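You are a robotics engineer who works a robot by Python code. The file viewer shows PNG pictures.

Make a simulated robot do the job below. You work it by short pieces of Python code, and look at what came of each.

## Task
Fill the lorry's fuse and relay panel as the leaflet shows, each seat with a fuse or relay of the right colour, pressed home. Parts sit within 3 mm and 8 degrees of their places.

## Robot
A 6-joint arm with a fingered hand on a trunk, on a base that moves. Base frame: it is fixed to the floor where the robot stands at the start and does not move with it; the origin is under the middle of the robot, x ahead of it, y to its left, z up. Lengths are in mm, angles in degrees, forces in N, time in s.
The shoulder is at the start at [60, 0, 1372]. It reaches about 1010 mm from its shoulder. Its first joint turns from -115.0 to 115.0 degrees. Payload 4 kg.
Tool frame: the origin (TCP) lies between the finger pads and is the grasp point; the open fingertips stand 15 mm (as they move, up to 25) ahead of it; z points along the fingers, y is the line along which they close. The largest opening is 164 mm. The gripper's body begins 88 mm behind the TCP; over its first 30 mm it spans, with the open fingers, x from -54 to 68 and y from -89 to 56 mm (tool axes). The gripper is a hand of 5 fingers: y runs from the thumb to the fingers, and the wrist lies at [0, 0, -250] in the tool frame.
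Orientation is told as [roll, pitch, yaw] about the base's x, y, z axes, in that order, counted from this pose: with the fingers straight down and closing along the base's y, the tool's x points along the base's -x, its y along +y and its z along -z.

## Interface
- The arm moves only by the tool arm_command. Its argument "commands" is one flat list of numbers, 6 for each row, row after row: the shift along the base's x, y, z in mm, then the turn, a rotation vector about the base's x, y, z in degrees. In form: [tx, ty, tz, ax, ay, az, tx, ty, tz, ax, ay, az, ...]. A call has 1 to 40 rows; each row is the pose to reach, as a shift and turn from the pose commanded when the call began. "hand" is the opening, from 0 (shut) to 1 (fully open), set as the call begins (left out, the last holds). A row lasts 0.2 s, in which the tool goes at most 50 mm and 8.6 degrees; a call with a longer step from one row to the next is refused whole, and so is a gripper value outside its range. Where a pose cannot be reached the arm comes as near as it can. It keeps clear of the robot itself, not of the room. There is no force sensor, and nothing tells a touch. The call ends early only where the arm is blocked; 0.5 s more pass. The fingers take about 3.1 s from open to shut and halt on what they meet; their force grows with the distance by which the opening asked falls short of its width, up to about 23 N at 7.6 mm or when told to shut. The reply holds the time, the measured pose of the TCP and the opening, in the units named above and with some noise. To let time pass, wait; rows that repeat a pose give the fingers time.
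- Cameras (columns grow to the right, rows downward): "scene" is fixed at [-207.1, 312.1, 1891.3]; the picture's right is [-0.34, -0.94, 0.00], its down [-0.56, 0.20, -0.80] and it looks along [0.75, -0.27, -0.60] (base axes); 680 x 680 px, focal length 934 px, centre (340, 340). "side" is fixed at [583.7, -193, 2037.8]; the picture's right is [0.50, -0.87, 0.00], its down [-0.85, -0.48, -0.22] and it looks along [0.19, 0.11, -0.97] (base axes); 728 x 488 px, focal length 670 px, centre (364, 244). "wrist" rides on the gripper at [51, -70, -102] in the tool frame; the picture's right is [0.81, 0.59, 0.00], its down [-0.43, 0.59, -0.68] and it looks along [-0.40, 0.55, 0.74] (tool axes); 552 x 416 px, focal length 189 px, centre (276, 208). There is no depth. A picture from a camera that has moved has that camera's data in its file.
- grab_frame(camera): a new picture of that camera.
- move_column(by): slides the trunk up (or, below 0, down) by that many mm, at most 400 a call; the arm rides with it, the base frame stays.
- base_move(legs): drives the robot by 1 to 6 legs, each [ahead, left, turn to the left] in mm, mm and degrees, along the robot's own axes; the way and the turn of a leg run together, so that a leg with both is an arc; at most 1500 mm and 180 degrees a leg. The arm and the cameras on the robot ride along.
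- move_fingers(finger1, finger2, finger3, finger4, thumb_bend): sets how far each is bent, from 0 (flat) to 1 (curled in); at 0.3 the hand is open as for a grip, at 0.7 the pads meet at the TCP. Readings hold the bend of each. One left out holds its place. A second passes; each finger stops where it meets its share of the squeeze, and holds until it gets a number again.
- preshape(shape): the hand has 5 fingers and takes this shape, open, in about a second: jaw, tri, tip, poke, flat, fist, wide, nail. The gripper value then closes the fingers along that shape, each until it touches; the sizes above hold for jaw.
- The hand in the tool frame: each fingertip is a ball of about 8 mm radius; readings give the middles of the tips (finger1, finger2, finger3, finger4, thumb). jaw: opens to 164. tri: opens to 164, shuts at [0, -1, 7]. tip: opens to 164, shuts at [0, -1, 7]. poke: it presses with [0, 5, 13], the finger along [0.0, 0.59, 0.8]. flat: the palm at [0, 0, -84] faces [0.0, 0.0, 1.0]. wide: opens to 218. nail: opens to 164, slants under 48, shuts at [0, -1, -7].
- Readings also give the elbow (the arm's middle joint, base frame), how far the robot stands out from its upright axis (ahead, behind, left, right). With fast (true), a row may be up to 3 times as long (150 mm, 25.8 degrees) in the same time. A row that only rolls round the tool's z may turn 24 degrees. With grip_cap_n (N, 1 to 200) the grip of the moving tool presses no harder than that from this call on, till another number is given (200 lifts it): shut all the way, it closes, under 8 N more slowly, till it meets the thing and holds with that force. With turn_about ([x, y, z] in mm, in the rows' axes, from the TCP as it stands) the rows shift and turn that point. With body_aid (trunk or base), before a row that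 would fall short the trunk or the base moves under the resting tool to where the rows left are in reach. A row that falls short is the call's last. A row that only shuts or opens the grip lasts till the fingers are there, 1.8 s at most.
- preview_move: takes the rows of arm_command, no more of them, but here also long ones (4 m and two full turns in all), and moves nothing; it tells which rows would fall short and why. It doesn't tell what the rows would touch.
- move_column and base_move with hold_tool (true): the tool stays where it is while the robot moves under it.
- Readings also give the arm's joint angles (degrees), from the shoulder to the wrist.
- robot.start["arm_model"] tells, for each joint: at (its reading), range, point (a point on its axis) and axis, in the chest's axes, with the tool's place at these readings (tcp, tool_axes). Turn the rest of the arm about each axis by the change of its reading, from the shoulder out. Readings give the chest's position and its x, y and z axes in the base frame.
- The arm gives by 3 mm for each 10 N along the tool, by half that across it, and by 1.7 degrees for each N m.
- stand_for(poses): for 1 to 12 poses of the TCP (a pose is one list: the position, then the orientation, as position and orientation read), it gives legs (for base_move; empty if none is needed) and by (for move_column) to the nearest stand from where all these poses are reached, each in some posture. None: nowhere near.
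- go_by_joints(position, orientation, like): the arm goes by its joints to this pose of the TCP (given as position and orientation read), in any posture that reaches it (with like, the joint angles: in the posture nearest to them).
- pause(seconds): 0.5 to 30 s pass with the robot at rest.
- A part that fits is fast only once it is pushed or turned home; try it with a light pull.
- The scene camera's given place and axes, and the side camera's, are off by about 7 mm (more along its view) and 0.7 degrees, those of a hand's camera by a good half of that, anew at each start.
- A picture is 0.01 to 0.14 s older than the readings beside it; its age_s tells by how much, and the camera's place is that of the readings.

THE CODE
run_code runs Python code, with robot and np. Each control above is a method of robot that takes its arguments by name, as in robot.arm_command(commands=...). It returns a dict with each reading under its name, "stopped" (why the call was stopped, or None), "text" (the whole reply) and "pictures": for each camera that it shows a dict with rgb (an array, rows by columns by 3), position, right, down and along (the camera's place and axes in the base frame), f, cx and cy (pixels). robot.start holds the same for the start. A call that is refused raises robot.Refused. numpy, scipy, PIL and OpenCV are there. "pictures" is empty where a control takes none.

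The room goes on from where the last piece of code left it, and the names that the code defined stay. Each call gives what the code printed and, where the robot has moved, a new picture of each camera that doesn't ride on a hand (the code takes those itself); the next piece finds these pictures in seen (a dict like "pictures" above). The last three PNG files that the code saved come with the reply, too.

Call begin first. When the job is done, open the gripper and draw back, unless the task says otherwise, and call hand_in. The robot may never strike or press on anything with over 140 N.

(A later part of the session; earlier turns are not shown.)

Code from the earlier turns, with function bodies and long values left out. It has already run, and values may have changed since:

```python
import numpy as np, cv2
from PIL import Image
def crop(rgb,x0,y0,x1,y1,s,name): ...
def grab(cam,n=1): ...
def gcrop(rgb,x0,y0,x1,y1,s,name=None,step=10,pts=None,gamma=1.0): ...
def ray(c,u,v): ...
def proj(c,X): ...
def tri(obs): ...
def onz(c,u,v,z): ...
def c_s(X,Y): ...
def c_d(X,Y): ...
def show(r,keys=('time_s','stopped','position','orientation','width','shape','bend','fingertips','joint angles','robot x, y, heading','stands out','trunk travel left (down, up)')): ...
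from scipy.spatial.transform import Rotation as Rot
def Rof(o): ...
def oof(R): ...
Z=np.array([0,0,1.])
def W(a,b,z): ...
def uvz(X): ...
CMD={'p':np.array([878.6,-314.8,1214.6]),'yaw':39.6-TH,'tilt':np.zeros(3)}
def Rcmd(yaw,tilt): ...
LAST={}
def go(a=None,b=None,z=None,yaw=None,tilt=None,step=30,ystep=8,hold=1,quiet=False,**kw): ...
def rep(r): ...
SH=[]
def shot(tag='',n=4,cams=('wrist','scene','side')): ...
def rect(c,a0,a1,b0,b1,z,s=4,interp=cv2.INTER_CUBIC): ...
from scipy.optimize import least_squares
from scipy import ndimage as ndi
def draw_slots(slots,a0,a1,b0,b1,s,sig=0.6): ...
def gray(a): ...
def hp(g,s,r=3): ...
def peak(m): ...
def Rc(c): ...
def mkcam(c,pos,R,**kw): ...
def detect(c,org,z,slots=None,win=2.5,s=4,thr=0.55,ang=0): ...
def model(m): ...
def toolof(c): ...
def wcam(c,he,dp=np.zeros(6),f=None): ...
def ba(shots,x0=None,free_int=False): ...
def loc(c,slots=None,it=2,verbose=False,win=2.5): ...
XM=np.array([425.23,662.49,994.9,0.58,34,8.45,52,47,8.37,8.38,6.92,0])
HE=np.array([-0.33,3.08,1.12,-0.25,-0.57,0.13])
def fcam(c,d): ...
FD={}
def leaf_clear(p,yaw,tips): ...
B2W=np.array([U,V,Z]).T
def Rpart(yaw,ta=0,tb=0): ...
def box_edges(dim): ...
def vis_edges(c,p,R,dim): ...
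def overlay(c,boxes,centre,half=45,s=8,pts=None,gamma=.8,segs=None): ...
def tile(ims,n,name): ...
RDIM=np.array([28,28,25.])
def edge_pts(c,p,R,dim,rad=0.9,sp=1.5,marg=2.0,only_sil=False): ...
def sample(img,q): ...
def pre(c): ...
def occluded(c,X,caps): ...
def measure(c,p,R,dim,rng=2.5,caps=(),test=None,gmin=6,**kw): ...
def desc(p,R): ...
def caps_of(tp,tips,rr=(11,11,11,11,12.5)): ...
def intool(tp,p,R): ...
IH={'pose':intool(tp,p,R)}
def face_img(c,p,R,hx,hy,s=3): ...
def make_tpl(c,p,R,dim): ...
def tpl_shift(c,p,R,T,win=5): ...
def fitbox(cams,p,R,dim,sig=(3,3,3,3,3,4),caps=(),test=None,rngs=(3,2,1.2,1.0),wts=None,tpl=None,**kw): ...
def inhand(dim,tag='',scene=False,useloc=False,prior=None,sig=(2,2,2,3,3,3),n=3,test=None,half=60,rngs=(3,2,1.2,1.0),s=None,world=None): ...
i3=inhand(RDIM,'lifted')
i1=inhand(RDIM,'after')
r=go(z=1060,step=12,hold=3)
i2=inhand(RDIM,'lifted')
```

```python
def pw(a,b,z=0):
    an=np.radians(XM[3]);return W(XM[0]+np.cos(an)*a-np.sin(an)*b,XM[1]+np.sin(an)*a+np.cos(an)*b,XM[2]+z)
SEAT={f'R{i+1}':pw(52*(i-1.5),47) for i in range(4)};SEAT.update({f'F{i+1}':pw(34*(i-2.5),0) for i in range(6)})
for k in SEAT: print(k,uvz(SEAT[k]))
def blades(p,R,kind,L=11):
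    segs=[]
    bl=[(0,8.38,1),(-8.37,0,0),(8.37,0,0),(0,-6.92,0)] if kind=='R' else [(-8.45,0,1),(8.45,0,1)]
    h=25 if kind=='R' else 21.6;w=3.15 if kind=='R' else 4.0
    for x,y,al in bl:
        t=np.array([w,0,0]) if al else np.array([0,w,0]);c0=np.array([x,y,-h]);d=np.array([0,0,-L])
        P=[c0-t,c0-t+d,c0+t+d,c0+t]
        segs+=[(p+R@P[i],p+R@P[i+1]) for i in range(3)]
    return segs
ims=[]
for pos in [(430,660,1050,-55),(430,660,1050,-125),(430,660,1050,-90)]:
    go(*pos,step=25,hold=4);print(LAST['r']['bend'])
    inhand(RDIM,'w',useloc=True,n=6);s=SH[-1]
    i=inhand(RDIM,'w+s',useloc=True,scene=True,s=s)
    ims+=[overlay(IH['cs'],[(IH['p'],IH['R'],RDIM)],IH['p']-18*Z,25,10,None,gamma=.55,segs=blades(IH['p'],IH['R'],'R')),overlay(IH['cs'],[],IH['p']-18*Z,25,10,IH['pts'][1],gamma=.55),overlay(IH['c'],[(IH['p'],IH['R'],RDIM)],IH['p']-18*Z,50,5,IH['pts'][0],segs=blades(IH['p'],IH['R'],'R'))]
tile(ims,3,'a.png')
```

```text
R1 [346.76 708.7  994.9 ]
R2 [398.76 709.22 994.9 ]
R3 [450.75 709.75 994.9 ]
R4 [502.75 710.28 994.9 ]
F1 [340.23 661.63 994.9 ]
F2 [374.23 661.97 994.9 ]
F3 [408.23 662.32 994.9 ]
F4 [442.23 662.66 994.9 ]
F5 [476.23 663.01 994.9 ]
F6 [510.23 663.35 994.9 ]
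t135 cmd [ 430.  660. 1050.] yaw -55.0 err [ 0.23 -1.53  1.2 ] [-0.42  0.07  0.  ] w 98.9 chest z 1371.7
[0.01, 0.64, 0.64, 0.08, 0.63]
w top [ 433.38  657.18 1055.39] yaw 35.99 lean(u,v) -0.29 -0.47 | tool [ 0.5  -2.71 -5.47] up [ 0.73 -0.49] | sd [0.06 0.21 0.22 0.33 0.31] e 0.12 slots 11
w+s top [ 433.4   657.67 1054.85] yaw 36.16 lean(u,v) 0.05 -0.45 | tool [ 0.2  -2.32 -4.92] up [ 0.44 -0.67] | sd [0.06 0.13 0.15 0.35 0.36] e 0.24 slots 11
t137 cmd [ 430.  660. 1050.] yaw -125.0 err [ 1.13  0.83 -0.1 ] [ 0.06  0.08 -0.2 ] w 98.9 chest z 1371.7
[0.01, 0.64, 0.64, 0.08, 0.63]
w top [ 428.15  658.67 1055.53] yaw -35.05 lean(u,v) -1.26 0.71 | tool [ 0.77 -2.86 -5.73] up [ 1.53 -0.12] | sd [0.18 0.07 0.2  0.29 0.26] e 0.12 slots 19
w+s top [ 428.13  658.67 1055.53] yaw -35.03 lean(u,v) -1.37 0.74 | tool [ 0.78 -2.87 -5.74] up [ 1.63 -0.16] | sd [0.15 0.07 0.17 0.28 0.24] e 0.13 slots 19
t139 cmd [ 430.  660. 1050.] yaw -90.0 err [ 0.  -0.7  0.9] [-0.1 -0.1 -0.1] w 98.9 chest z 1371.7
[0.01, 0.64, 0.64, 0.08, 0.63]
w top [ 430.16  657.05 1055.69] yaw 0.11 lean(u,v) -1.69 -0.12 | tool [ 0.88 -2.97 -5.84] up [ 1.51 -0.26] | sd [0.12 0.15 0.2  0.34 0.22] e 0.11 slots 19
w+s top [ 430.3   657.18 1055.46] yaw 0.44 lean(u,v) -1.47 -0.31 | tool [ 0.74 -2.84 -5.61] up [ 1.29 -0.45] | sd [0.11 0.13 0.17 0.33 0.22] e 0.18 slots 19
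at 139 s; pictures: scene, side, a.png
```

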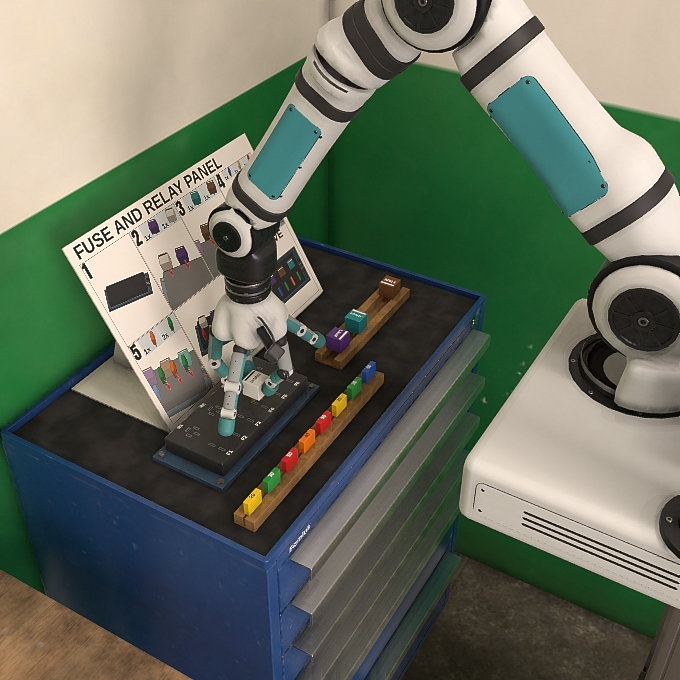

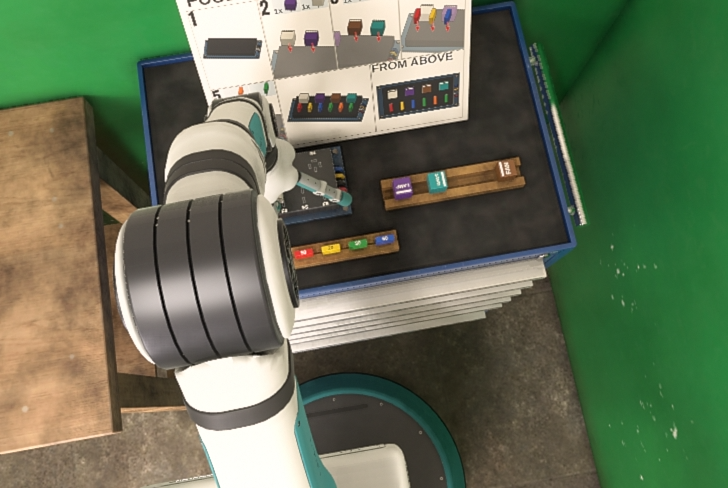

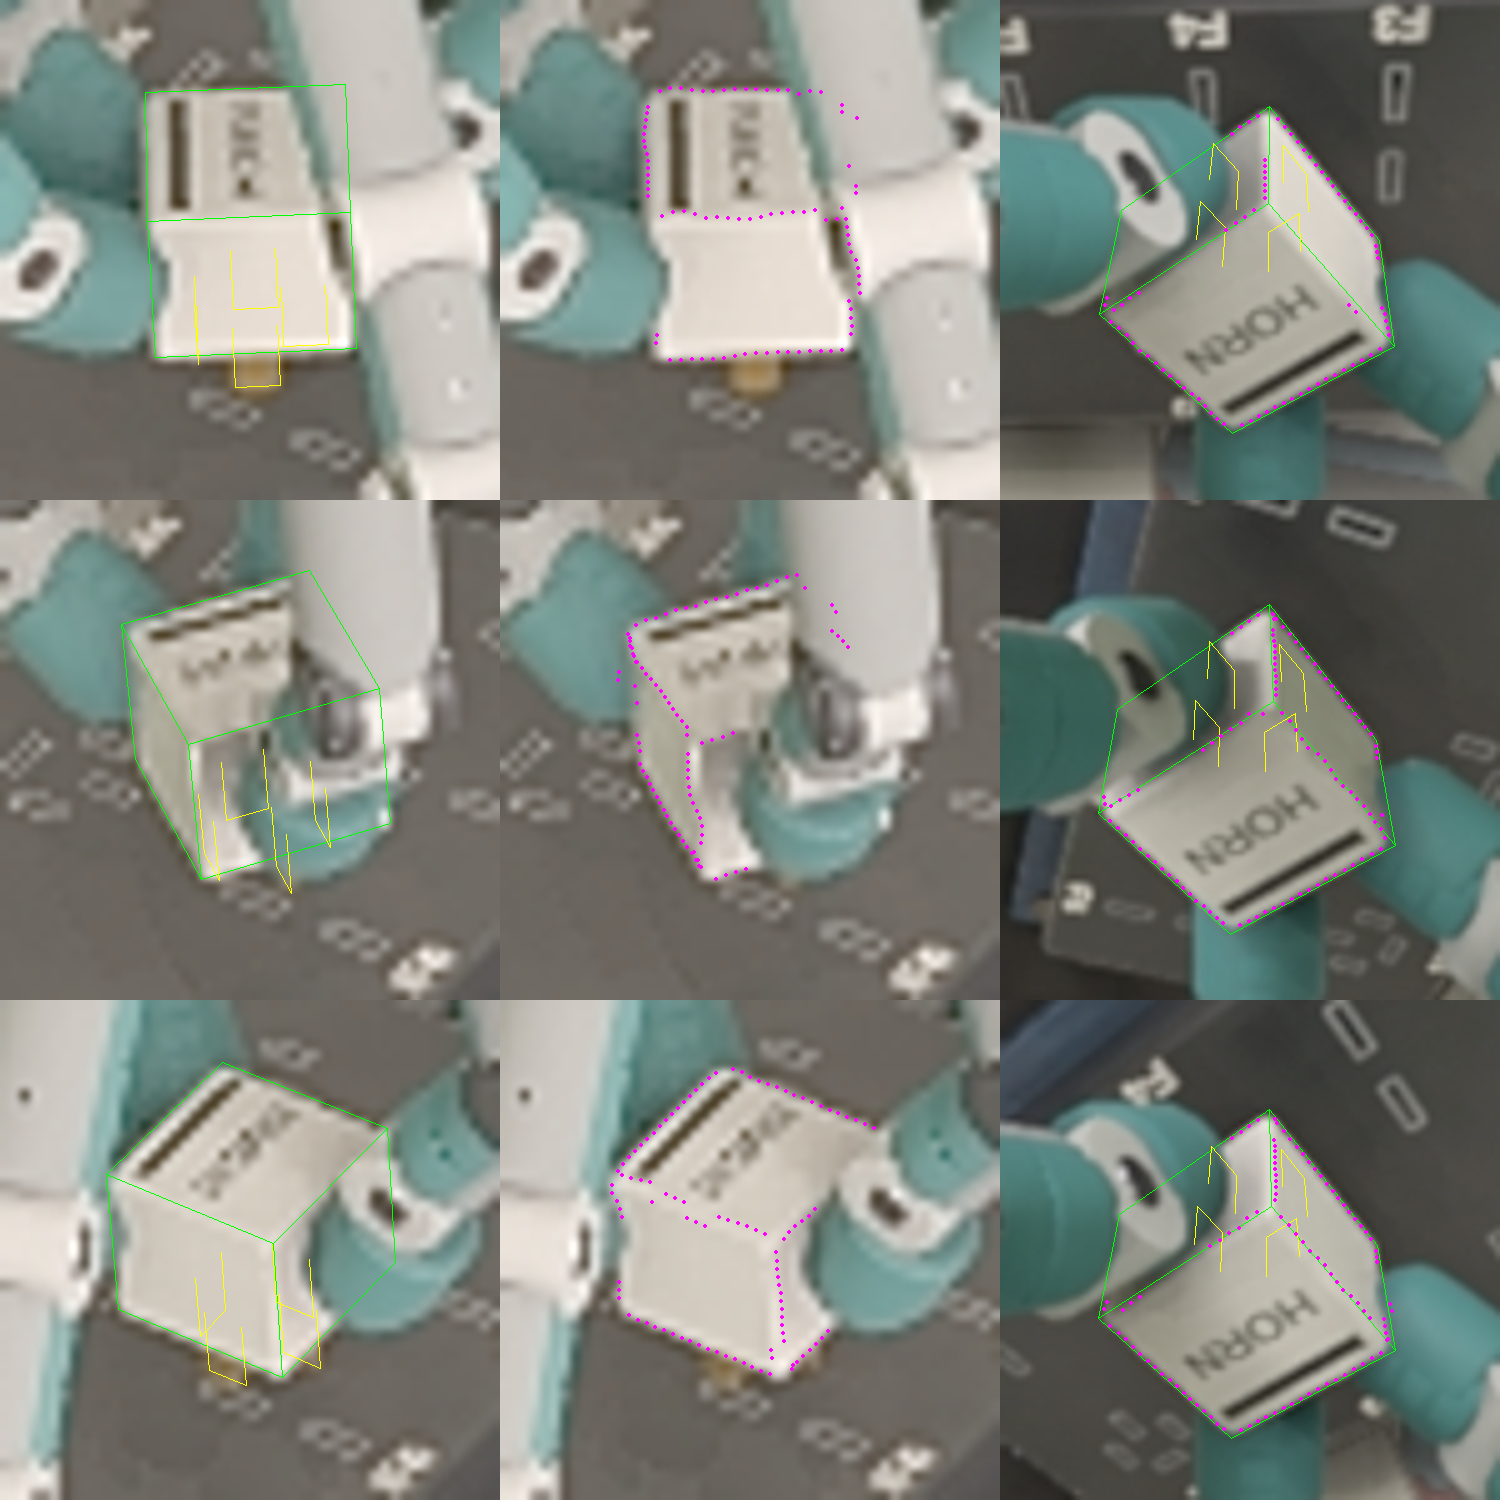

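```python
BL=11.3
def err_to(seat,dim,yaw_t,gap):
    p,R=IH['p'],IH['R'];tip=p-R[:,2]*(dim[2]+BL)
    Rt=Rpart(yaw_t);rv=Rot.from_matrix(Rt@R.T).as_rotvec(degrees=True)
    return uvz(SEAT[seat]+gap*Z-tip),uvz(rv),tip
def correct(seat,dim,yaw_t,gap,gain=1.,rot=True,rgain=1.,step=6,hold=3,zonly=False,dz=None):
    e,rv,tip=err_to(seat,dim,yaw_t,gap);rvw=B2W@rv*rgain if rot else np.zeros(3)
    dR=Rot.from_rotvec(rvw,degrees=True).as_matrix();tcp=IH['tp'][0]
    if dz is not None: e[2]=dz/gain
    newp=CMD['p']+(tip+dR@(tcp-tip)-tcp)+B2W@(e*gain)
    q=uvz(newp);return go(*q,yaw=CMD['yaw']+rvw[2],tilt=CMD['tilt']+np.r_[rvw[:2],0],step=step,hold=hold,quiet=True)
def look(seat,dim,yaw_t,gap=0,scene=False,n=3,**kw):
    import io,contextlib
    with contextlib.redirect_stdout(io.StringIO()): ims=inhand(dim,'',useloc=True,scene=scene,n=n,**kw)
    e,rv,tip=err_to(seat,dim,yaw_t,0);Q=IH['pose'][1]
    print('cmd',uvz(CMD['p']),'| tip-seat',-e,'rot',-rv,'| tcp-cmd',uvz(IH['tp'][0]-CMD['p']),'| tool',IH['pose'][0],Q[:2,2]*57.3,'slots',len(IH['det']))
    return ims
go(347,711.5,1045,step=20,hold=3)
look('R1',RDIM,.58,scene=True)
correct('R1',RDIM,.58,5,rgain=.8)
for i in range(3):
    ims=look('R1',RDIM,.58,scene=True);correct('R1',RDIM,.58,4,rot=False)
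ims=look('R1',RDIM,.58,scene=True)
tile(ims+[cv2.resize(SH[-1]['wrist']['rgb'],None,fx=1.3,fy=1.3)],2,'a.png')
```

```text
t141 cmd [ 347.   711.5 1045. ] yaw -90.0 err [-0.76 -1.51  0.  ] [-0.1 -0.1 -0.1] w 98.9 chest z 1371.7
cmd [ 347.   711.5 1045. ] | tip-seat [-0.51 -0.05 19.4 ] rot [ 0.25 -1.19  0.02] | tcp-cmd [-0.9  -0.41  0.26] | tool [ 0.57 -2.63 -5.32] [ 1.01 -0.48] slots 8
cmd [ 348.02  711.66 1030.59] | tip-seat [0.71 0.43 4.98] rot [-0.2  -0.42  0.05] | tcp-cmd [-0.23  0.26  0.08] | tool [ 0.65 -2.7  -5.48] [ 1.24 -0.18] slots 7
cmd [ 347.31  711.23 1029.61] | tip-seat [ 0.24 -0.59  4.29] rot [-0.17 -0.55  0.03] | tcp-cmd [-0.08 -0.39  0.44] | tool [ 0.64 -2.66 -5.42] [ 1.34 -0.16] slots 7
cmd [ 347.06  711.82 1029.32] | tip-seat [0.47 0.1  3.32] rot [-0.23 -0.53  0.04] | tcp-cmd [ 0.42 -0.23 -0.29] | tool [ 0.65 -2.69 -5.46] [ 1.34 -0.15] slots 7
cmd [ 346.59  711.72 1030.  ] | tip-seat [-0.1   0.42  4.12] rot [-0.13 -0.41  0.1 ] | tcp-cmd [ 0.37  0.11 -0.13] | tool [ 0.62 -2.66 -5.42] [ 1.22 -0.19] slots 7
at 145 s; pictures: scene, side, a.png
```

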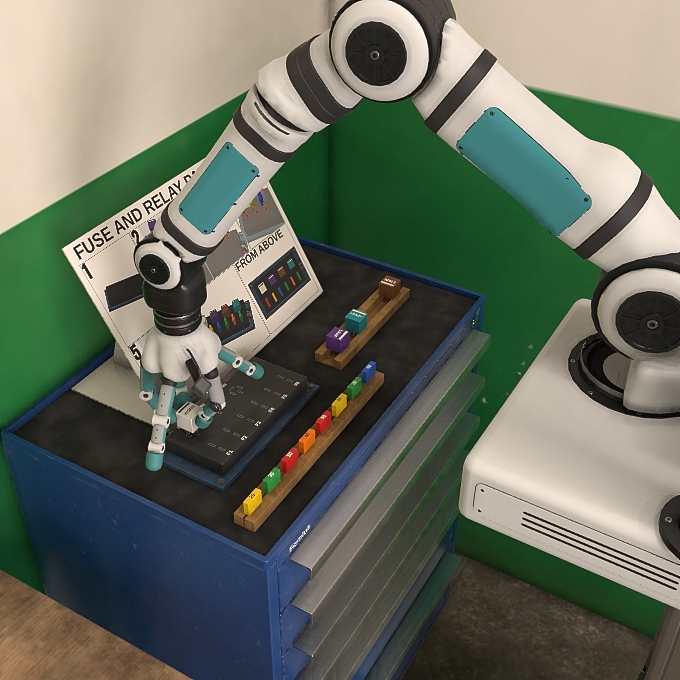

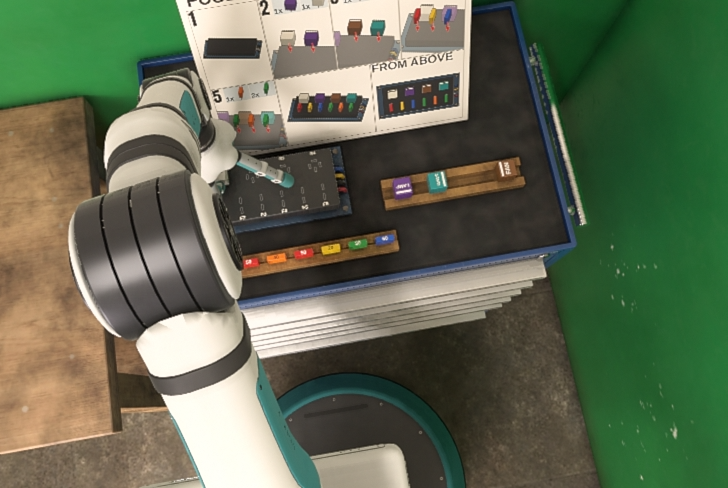

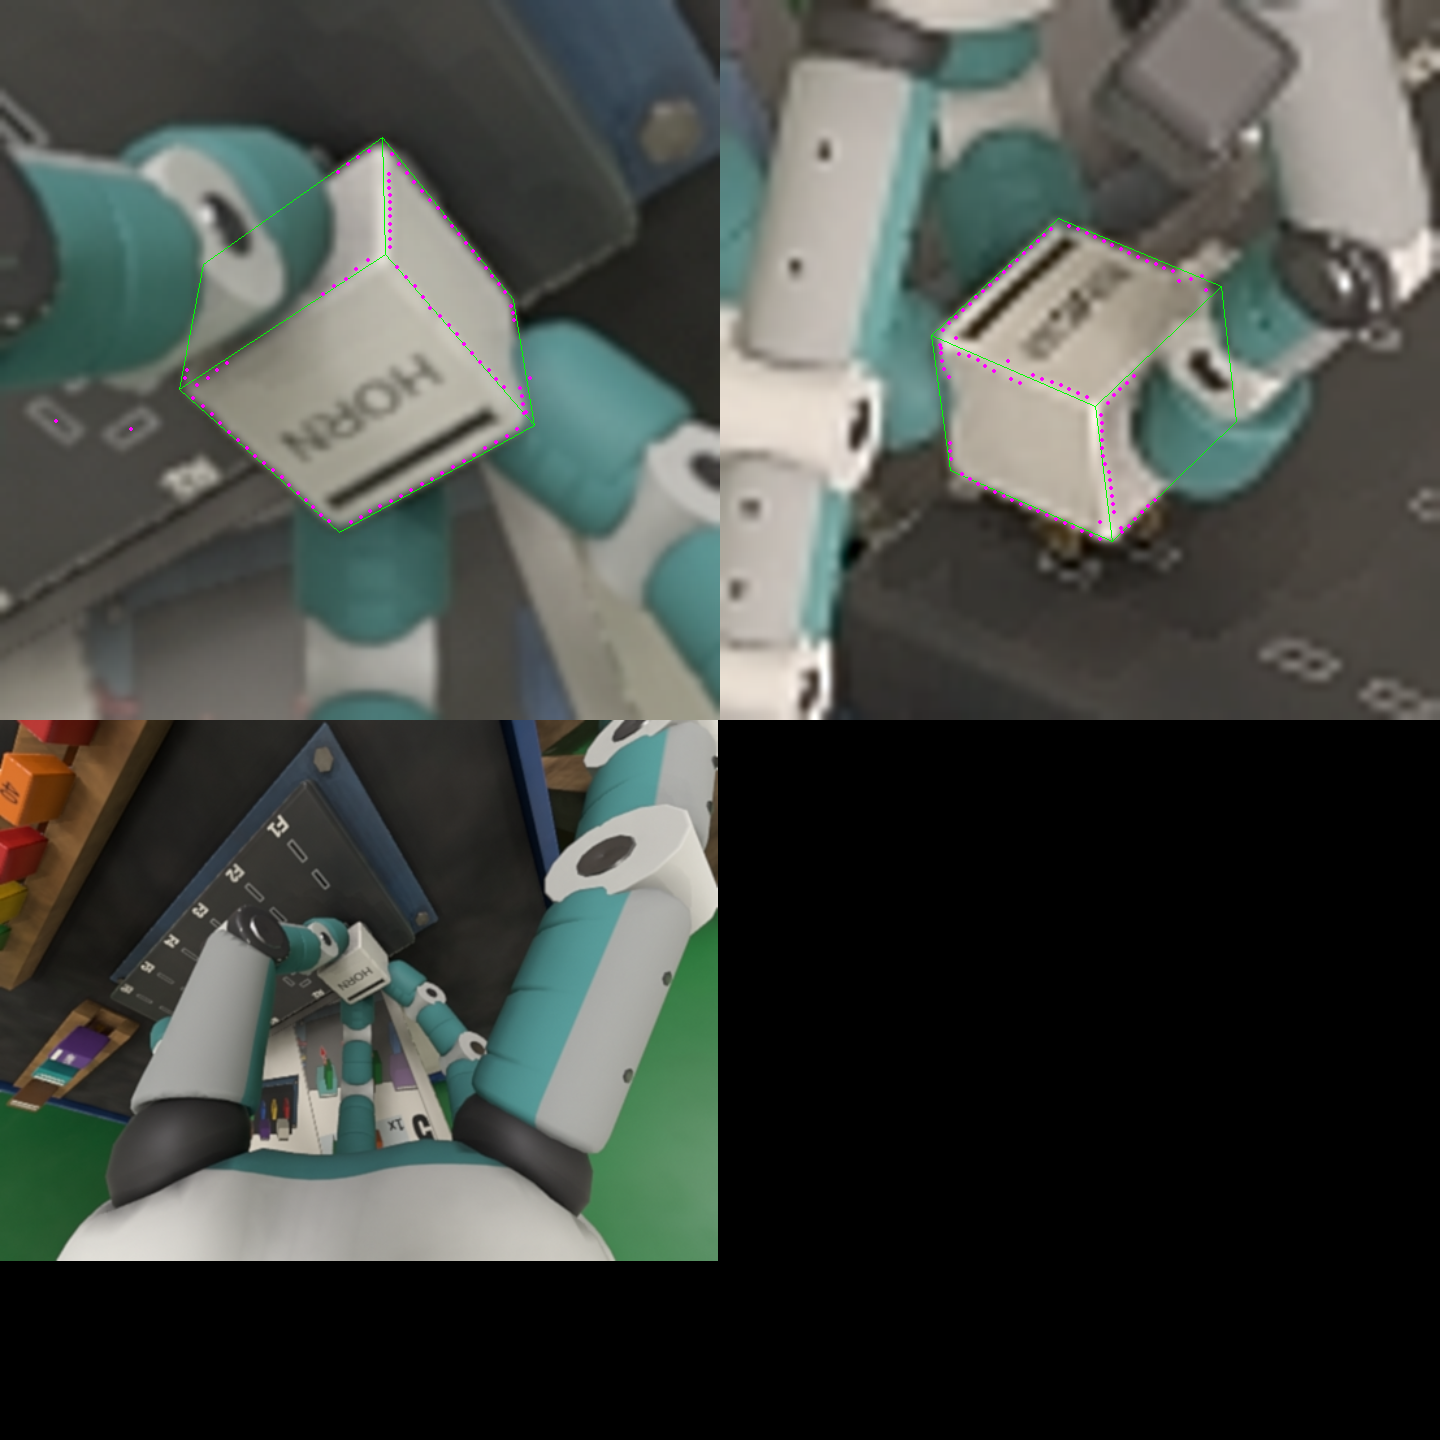

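```python
for dz in (-2,-1.5,-1.5,-1.5,-1.5):
    correct('R1',RDIM,.58,0,gain=.5,rot=False,dz=dz,hold=2)
    ims=look('R1',RDIM,.58,scene=True)
tile(ims,2,'a.png')
```

```text
cmd [ 346.64  711.51 1028.  ] | tip-seat [-0.31 -0.48  3.16] rot [-0.22 -0.41 -0.09] | tcp-cmd [ 0.25 -0.35  0.65] | tool [ 0.77 -2.85 -5.68] [ 1.22 -0.15] slots 7
cmd [ 346.79  711.75 1026.5 ] | tip-seat [-0.48  0.73  1.89] rot [-0.24 -0.41 -0.17] | tcp-cmd [-0.13  0.56  1.  ] | tool [ 0.72 -2.77 -5.57] [ 1.22 -0.1 ] slots 7
cmd [ 347.04  711.39 1025.  ] | tip-seat [-0.2   0.39  1.22] rot [ 0.13 -0.42 -0.07] | tcp-cmd [-0.05  0.46  1.62] | tool [ 0.76 -2.88 -5.77] [ 1.24 -0.51] slots 7
cmd [ 347.13  711.19 1023.5 ] | tip-seat [-0.19  0.32  1.05] rot [ 0.82 -0.45  0.24] | tcp-cmd [-0.24  0.35  2.76] | tool [ 0.69 -3.08 -5.96] [ 1.32 -1.07] slots 7
cmd [ 347.23  711.03 1022.  ] | tip-seat [-0.21  0.39  1.08] rot [1.04 0.14 0.54] | tcp-cmd [0.01 0.75 4.03] | tool [ 0.69 -3.39 -6.21] [ 0.76 -1.35] slots 7
at 149 s; pictures: scene, side, a.png
```

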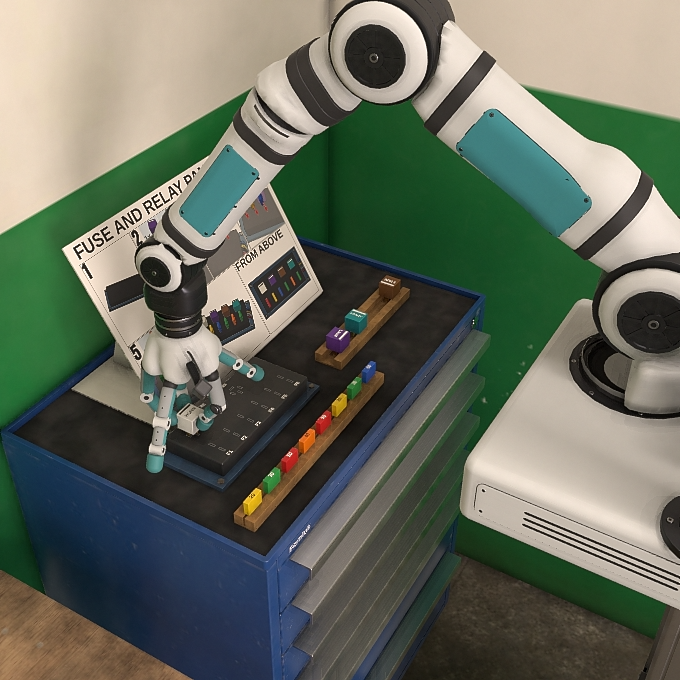

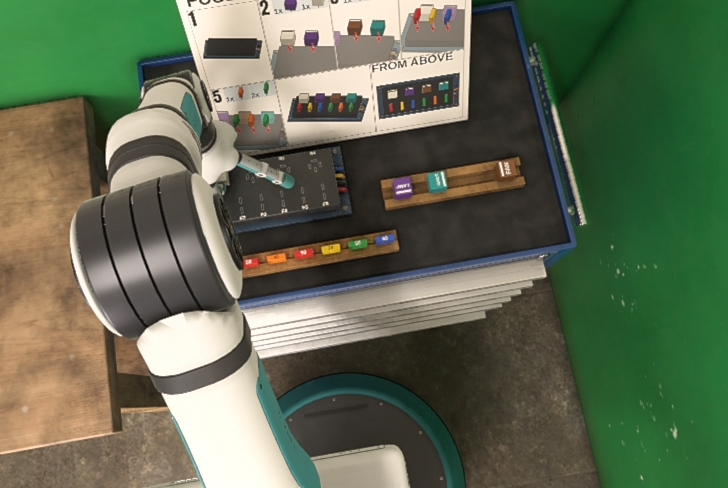

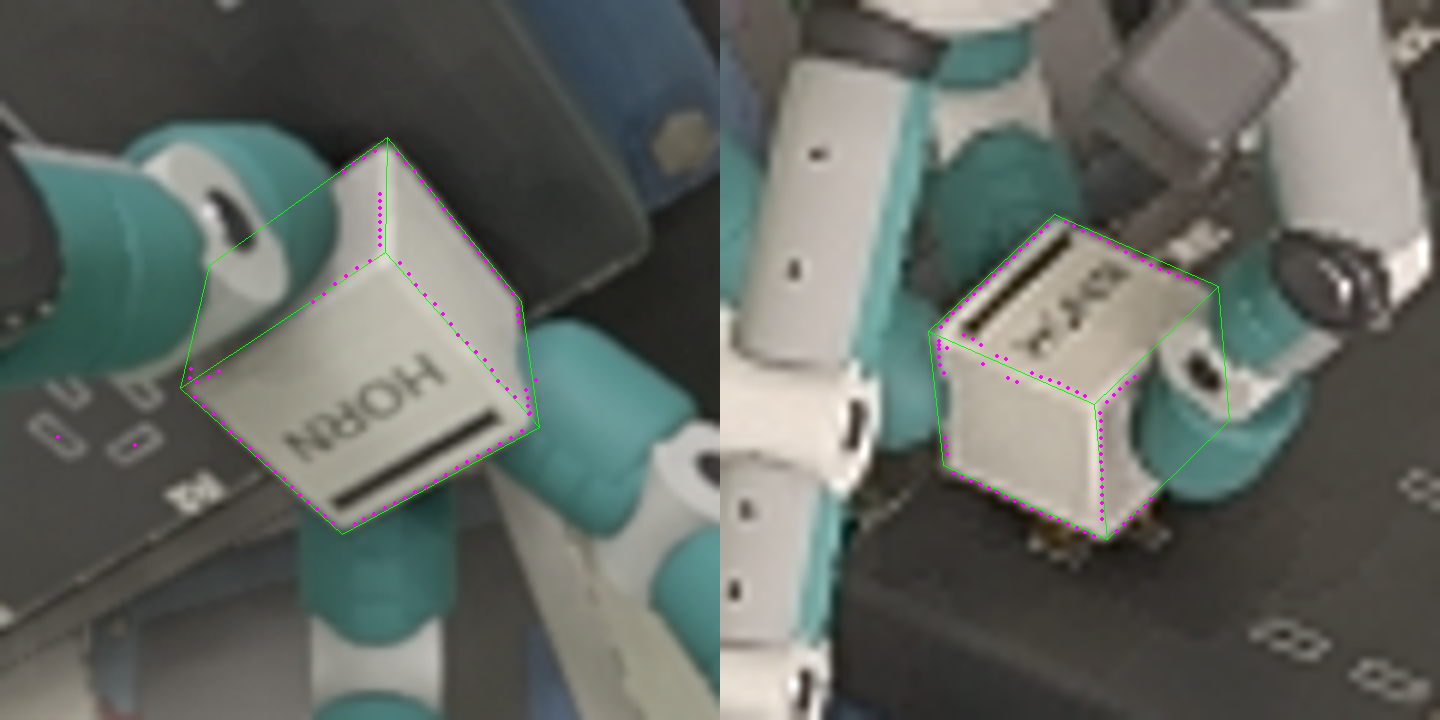

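```python
OFF=np.zeros(3)
def err_to(seat,dim,yaw_t,gap):
    p,R=IH['p'],IH['R'];tip=p-R[:,2]*(dim[2]+BL)
    Rt=Rpart(yaw_t);rv=Rot.from_matrix(Rt@R.T).as_rotvec(degrees=True)
    return uvz(SEAT[seat]+gap*Z-tip)+OFF,uvz(rv),tip
OFF=np.array([-.45,-.65,0])
go(z=1028,step=3,hold=3,quiet=True);look('R1',RDIM,.58,scene=True)
correct('R1',RDIM,.58,2.5,gain=.9,rot=False);look('R1',RDIM,.58,scene=True)
for dz in (-1,-1,-1.5,-1.5):
    correct('R1',RDIM,.58,0,gain=.6,rot=False,dz=dz,hold=2)
    ims=look('R1',RDIM,.58,scene=True)
tile(ims,2,'a.png')
```

```text
cmd [ 347.23  711.03 1028.  ] | tip-seat [ 0.34 -0.23  1.95] rot [ 0.74 -0.5   0.19] | tcp-cmd [-0.13 -0.31 -0.69] | tool [ 0.84 -3.42 -5.8 ] [ 1.32 -1.18] slots 7
cmd [ 346.93  711.24 1028.49] | tip-seat [0.06 0.91 2.86] rot [ 0.82 -0.5   0.06] | tcp-cmd [-0.11  0.56 -0.24] | tool [ 0.84 -3.39 -5.77] [ 1.32 -1.19] slots 7
cmd [ 346.89  710.69 1027.49] | tip-seat [1.15 0.28 1.53] rot [ 0.47 -0.64  0.14] | tcp-cmd [ 0.82  0.48 -0.37] | tool [ 0.73 -3.18 -5.57] [ 1.48 -0.89] slots 7
cmd [ 346.2   710.52 1026.49] | tip-seat [0.16 0.29 0.85] rot [ 0.57 -0.46  0.16] | tcp-cmd [ 0.69  0.73 -0.24] | tool [ 0.78 -3.32 -5.76] [ 1.27 -0.95] slots 7
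cmd [ 346.11  710.35 1024.99] | tip-seat [-0.32 -0.63 -0.76] rot [0.41 0.23 0.45] | tcp-cmd [ 0.65  0.04 -0.29] | tool [ 0.69 -3.27 -5.71] [ 0.65 -0.84] slots 7
cmd [ 346.29  710.73 1023.49] | tip-seat [-0.36 -0.43 -1.07] rot [0.38 0.69 0.95] | tcp-cmd [ 0.62 -0.08  0.86] | tool [ 0.61 -3.32 -5.74] [ 0.21 -0.89] slots 7
at 154 s; pictures: scene, side, a.png
```

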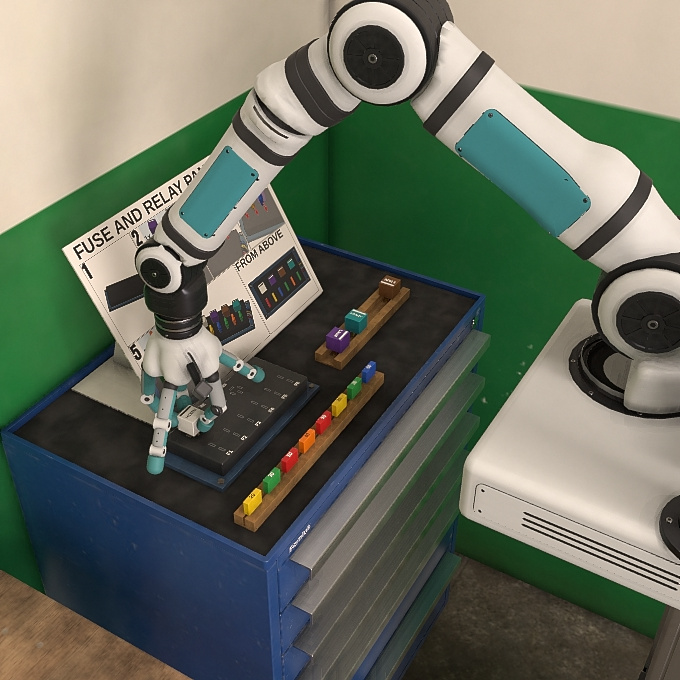

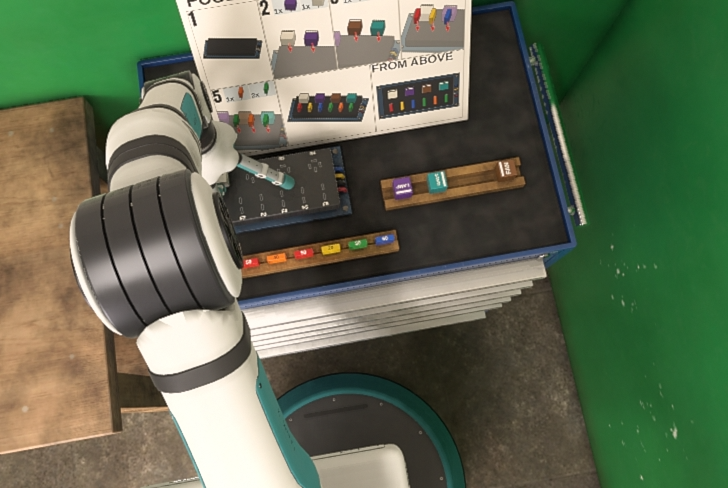

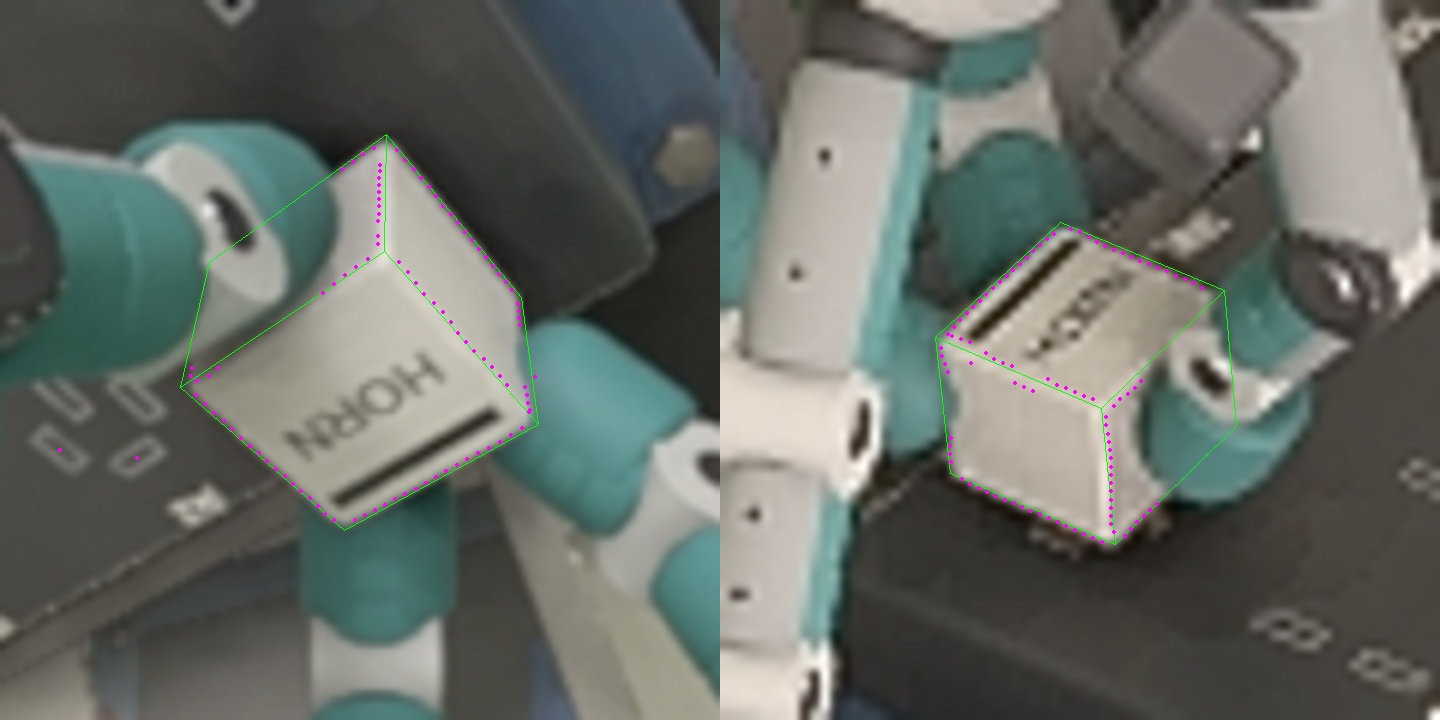

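```python
for dz in (-1.5,-1.5,-2,-2):
    go(z=uvz(CMD['p'])[2]+dz,hold=2,quiet=True)
    ims=look('R1',RDIM,.58,scene=True)
    if uvz(IH['tp'][0]-CMD['p'])[2]>6: break
print(LAST['r']['fingertips'])
tile(ims,2,'a.png')
```

```text
cmd [ 346.29  710.73 1021.99] | tip-seat [-0.35 -0.41 -2.18] rot [0.1  0.86 1.17] | tcp-cmd [0.74 0.14 1.08] | tool [ 0.61 -3.35 -5.9 ] [ 0.   -0.59] slots 7
cmd [ 346.29  710.73 1020.49] | tip-seat [-0.27 -0.57 -3.31] rot [0.31 0.29 0.7 ] | tcp-cmd [ 0.52 -0.21  1.5 ] | tool [ 0.68 -3.28 -5.87] [ 0.59 -0.71] slots 8
cmd [ 346.29  710.73 1018.49] | tip-seat [-0.31 -0.59 -3.8 ] rot [-0.17 -0.45  0.38] | tcp-cmd [0.16 0.1  2.75] | tool [ 0.82 -3.32 -6.11] [ 1.31 -0.35] slots 8
cmd [ 346.29  710.73 1016.49] | tip-seat [-0.36 -0.66 -4.5 ] rot [-0.04 -0.71  0.25] | tcp-cmd [-0.02 -0.04  3.86] | tool [ 0.86 -3.32 -6.32] [ 1.59 -0.4 ] slots 8
[[111.9, -36.2, -10.4], [12.9, 16.0, 4.4], [-12.2, 16.8, 3.8], [-110.7, -36.2, -8.0], [0.1, -21.3, 5.9]]
at 156 s; pictures: scene, side, a.png
```

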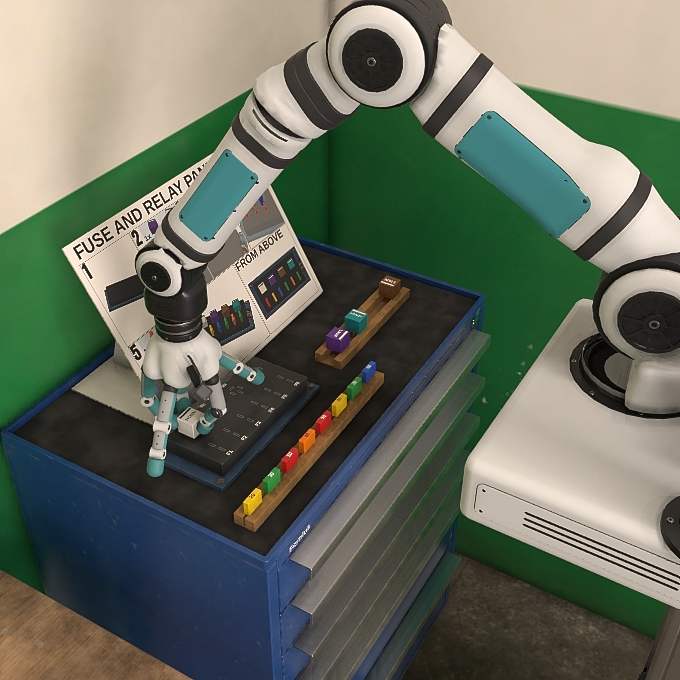

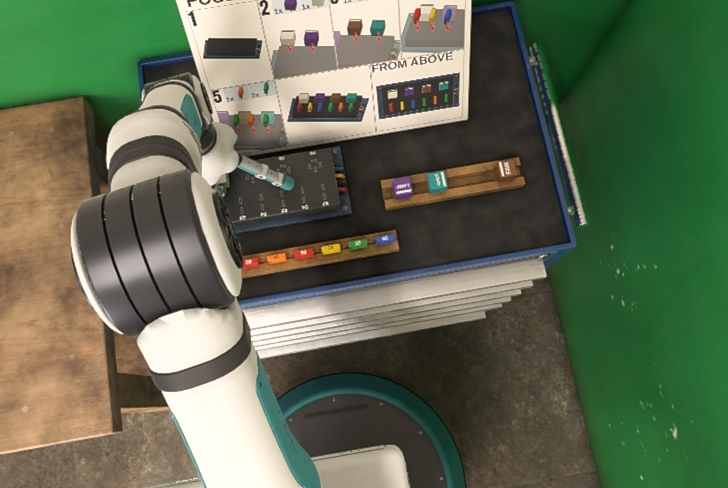

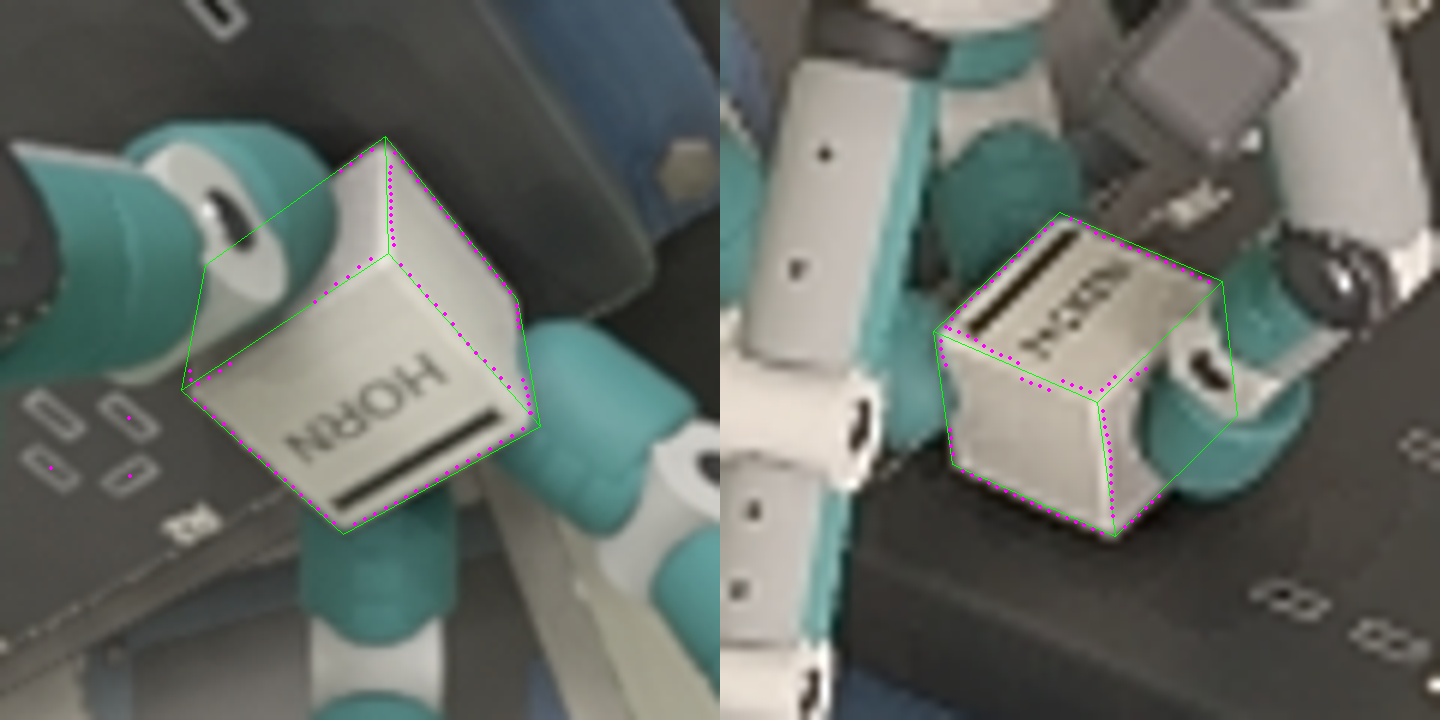

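```python
for dz in (-2,-2,-2,-2,-2,-2):
    go(z=uvz(CMD['p'])[2]+dz,hold=2,quiet=True)
    ims=look('R1',RDIM,.58,scene=True)
    if uvz(IH['tp'][0]-CMD['p'])[2]>9 or IH['pose'][0][2]<-8.5: break
print(LAST['r']['fingertips'])
tile(ims,2,'a.png')
```

```text
cmd [ 346.29  710.73 1014.49] | tip-seat [-0.26 -0.58 -4.95] rot [ 0.24 -1.1   0.34] | tcp-cmd [-0.11 -0.09  5.31] | tool [ 0.91 -3.36 -6.41] [ 1.93 -0.61] slots 9
cmd [ 346.29  710.73 1012.49] | tip-seat [-0.14 -0.49 -5.79] rot [-0.27 -1.67  0.32] | tcp-cmd [-0.35  0.25  6.36] | tool [ 0.91 -3.3  -6.51] [ 2.49 -0.18] slots 8
cmd [ 346.29  710.73 1010.49] | tip-seat [-0.12 -0.49 -9.21] rot [-0.08 -0.83  0.37] | tcp-cmd [0.15 0.3  5.03] | tool [ 0.86 -3.47 -6.43] [ 1.68 -0.43] slots 8
cmd [ 346.29  710.73 1008.49] | tip-seat [-0.27 -0.5  -9.4 ] rot [-0.08 -0.3   0.69] | tcp-cmd [0.19 0.31 6.56] | tool [ 0.72 -3.49 -6.71] [ 1.19 -0.39] slots 7
cmd [ 346.29  710.73 1006.49] | tip-seat [-0.21 -0.57 -9.63] rot [-0.72 -0.29  0.28] | tcp-cmd [0.11 0.32 8.06] | tool [ 0.6  -3.16 -6.99] [1.21 0.32] slots 8
cmd [ 346.29  710.73 1004.49] | tip-seat [-0.2  -0.41 -9.83] rot [-0.67 -0.04  0.7 ] | tcp-cmd [0.24 0.49 9.64] | tool [ 0.56 -3.2  -7.2 ] [0.96 0.31] slots 8
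[[111.9, -36.2, -10.4], [12.0, 15.5, 4.2], [-12.4, 15.7, 4.1], [-110.7, -36.2, -8.0], [0.4, -20.8, 5.4]]
at 161 s; pictures: scene, side, a.png
```

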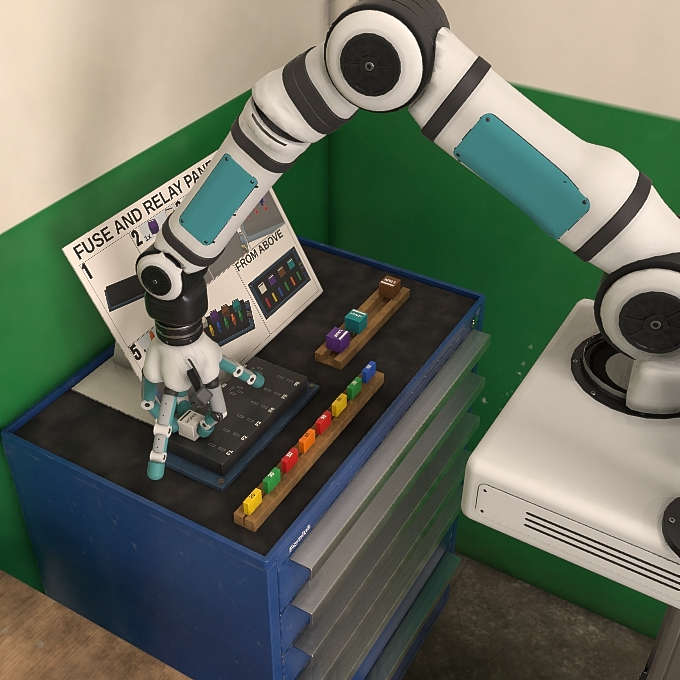

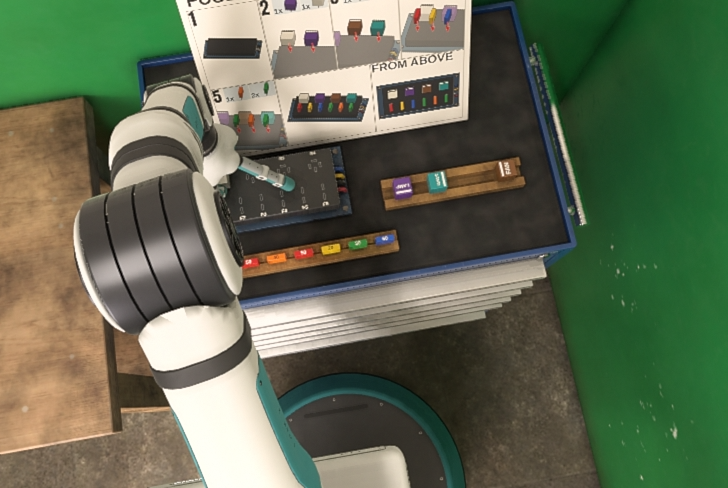

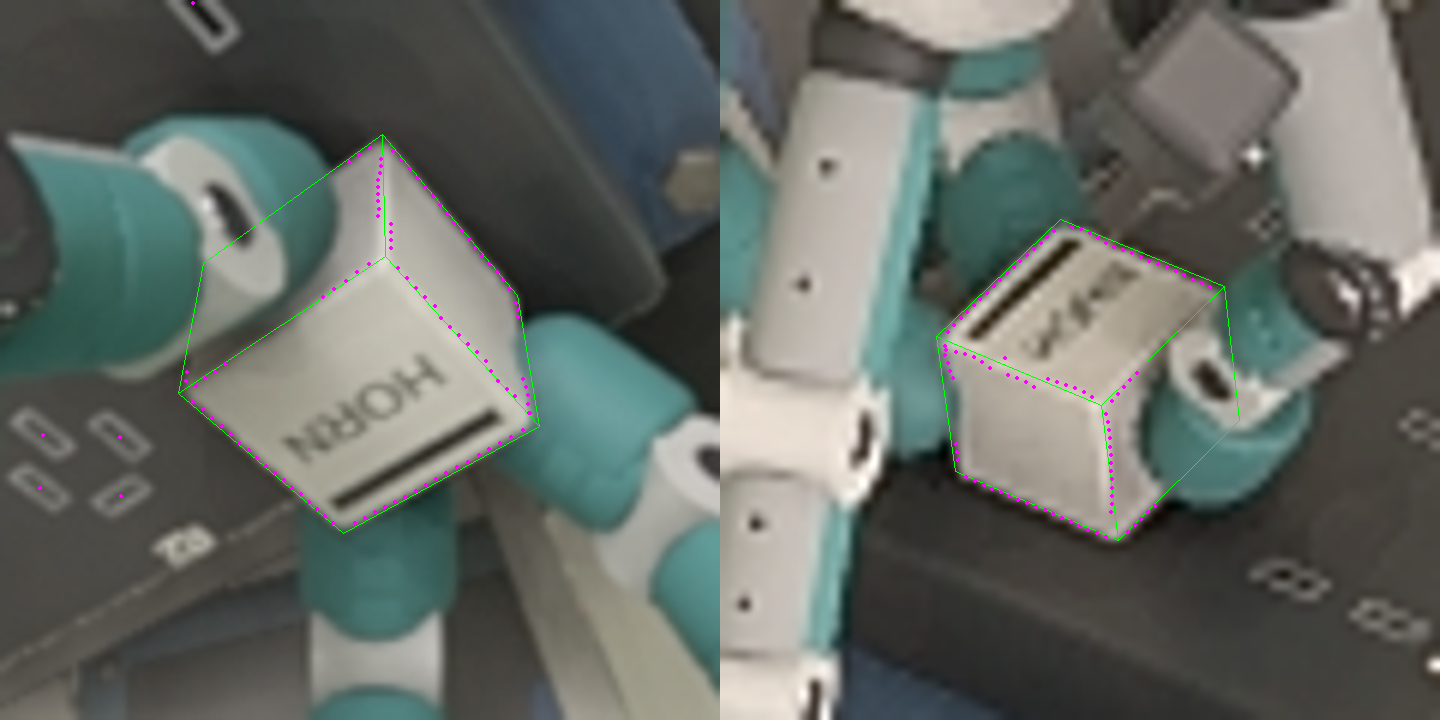

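```python
go(z=1014.5,step=3,hold=2,quiet=True);look('R1',RDIM,.58,scene=True)
go(z=1016.5,step=3,hold=2,quiet=True);look('R1',RDIM,.58,scene=True)
go(z=1013.5,step=3,hold=2,quiet=True);look('R1',RDIM,.58,scene=True)
r=robot.move_fingers(finger2=.57,finger3=.57,thumb_bend=.57);LAST['r']=r;print(r['fingertips'])
wp=(IH['p'],IH['R'])
i1=look('R1',RDIM,.58,scene=True,world=wp)
go(z=1060,step=10,hold=2,quiet=True)
r=robot.preshape(shape='tri')
go(600,620,1075,-150,hold=2)
s=shot('after R1',6)
cs=fcam(s['scene'],FD['scene']);cd=fcam(s['side'],FD['side'])
p,R,pts,sd,e=fitbox([cs,cd],SEAT['R1']+25*Z,Rpart(.58),RDIM,sig=(2,2,2,.5,.5,2),rngs=(1.5,1,1));print(desc(p,R),sd,e,uvz(p-SEAT['R1']))
nom=[(SEAT['R1']+25*Z,Rpart(.58),RDIM)]
tile(i1+[overlay(cs,nom,p-10*Z,30,12),overlay(cd,nom,p-10*Z,30,12)],2,'a.png')
```

```text
cmd [ 346.29  710.73 1014.5 ] | tip-seat [-0.16 -0.52 -9.86] rot [-0.83 -0.2   0.31] | tcp-cmd [0.4  0.36 0.61] | tool [ 0.75 -3.09 -6.19] [1.02 0.37] slots 8
cmd [ 346.29  710.73 1016.5 ] | tip-seat [-0.15 -0.58 -9.82] rot [-0.9  -0.13  0.3 ] | tcp-cmd [ 0.59  0.3  -1.03] | tool [ 0.88 -3.05 -5.87] [0.96 0.41] slots 8
cmd [ 346.29  710.73 1013.5 ] | tip-seat [-0.17 -0.53 -9.84] rot [-0.75 -0.09  0.41] | tcp-cmd [0.58 0.31 1.61] | tool [ 0.87 -3.09 -6.21] [0.92 0.36] slots 8
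[[111.9, -36.2, -10.4], [21.4, 30.3, 6.1], [-22.0, 30.2, 6.5], [-112.7, -37.4, -11.6], [-0.2, -37.5, 7.1]]
cmd [ 346.29  710.73 1013.5 ] | tip-seat [-0.48 -0.53 -9.52] rot [-0.25 -0.28  0.41] | tcp-cmd [ 0.65 -0.38 -0.44] | tool [ 1.4  -2.72 -8.59] [ 1.02 -0.09] slots 4
t170 cmd [ 600.  620. 1075.] yaw -150.0 err [ 0.92 -0.28  1.3 ] [ 0.23 -0.01  0.  ] w 163.7 chest z 1372.2
top [ 346.37  708.46 1020.22] yaw 0.52 lean(u,v) -0.71 0.14 [0.11 0.13 0.14 0.39 0.46 0.47] 0.1558339367088864 [-0.39 -0.23 25.32]
at 169 s; pictures: scene, side, a.png
```

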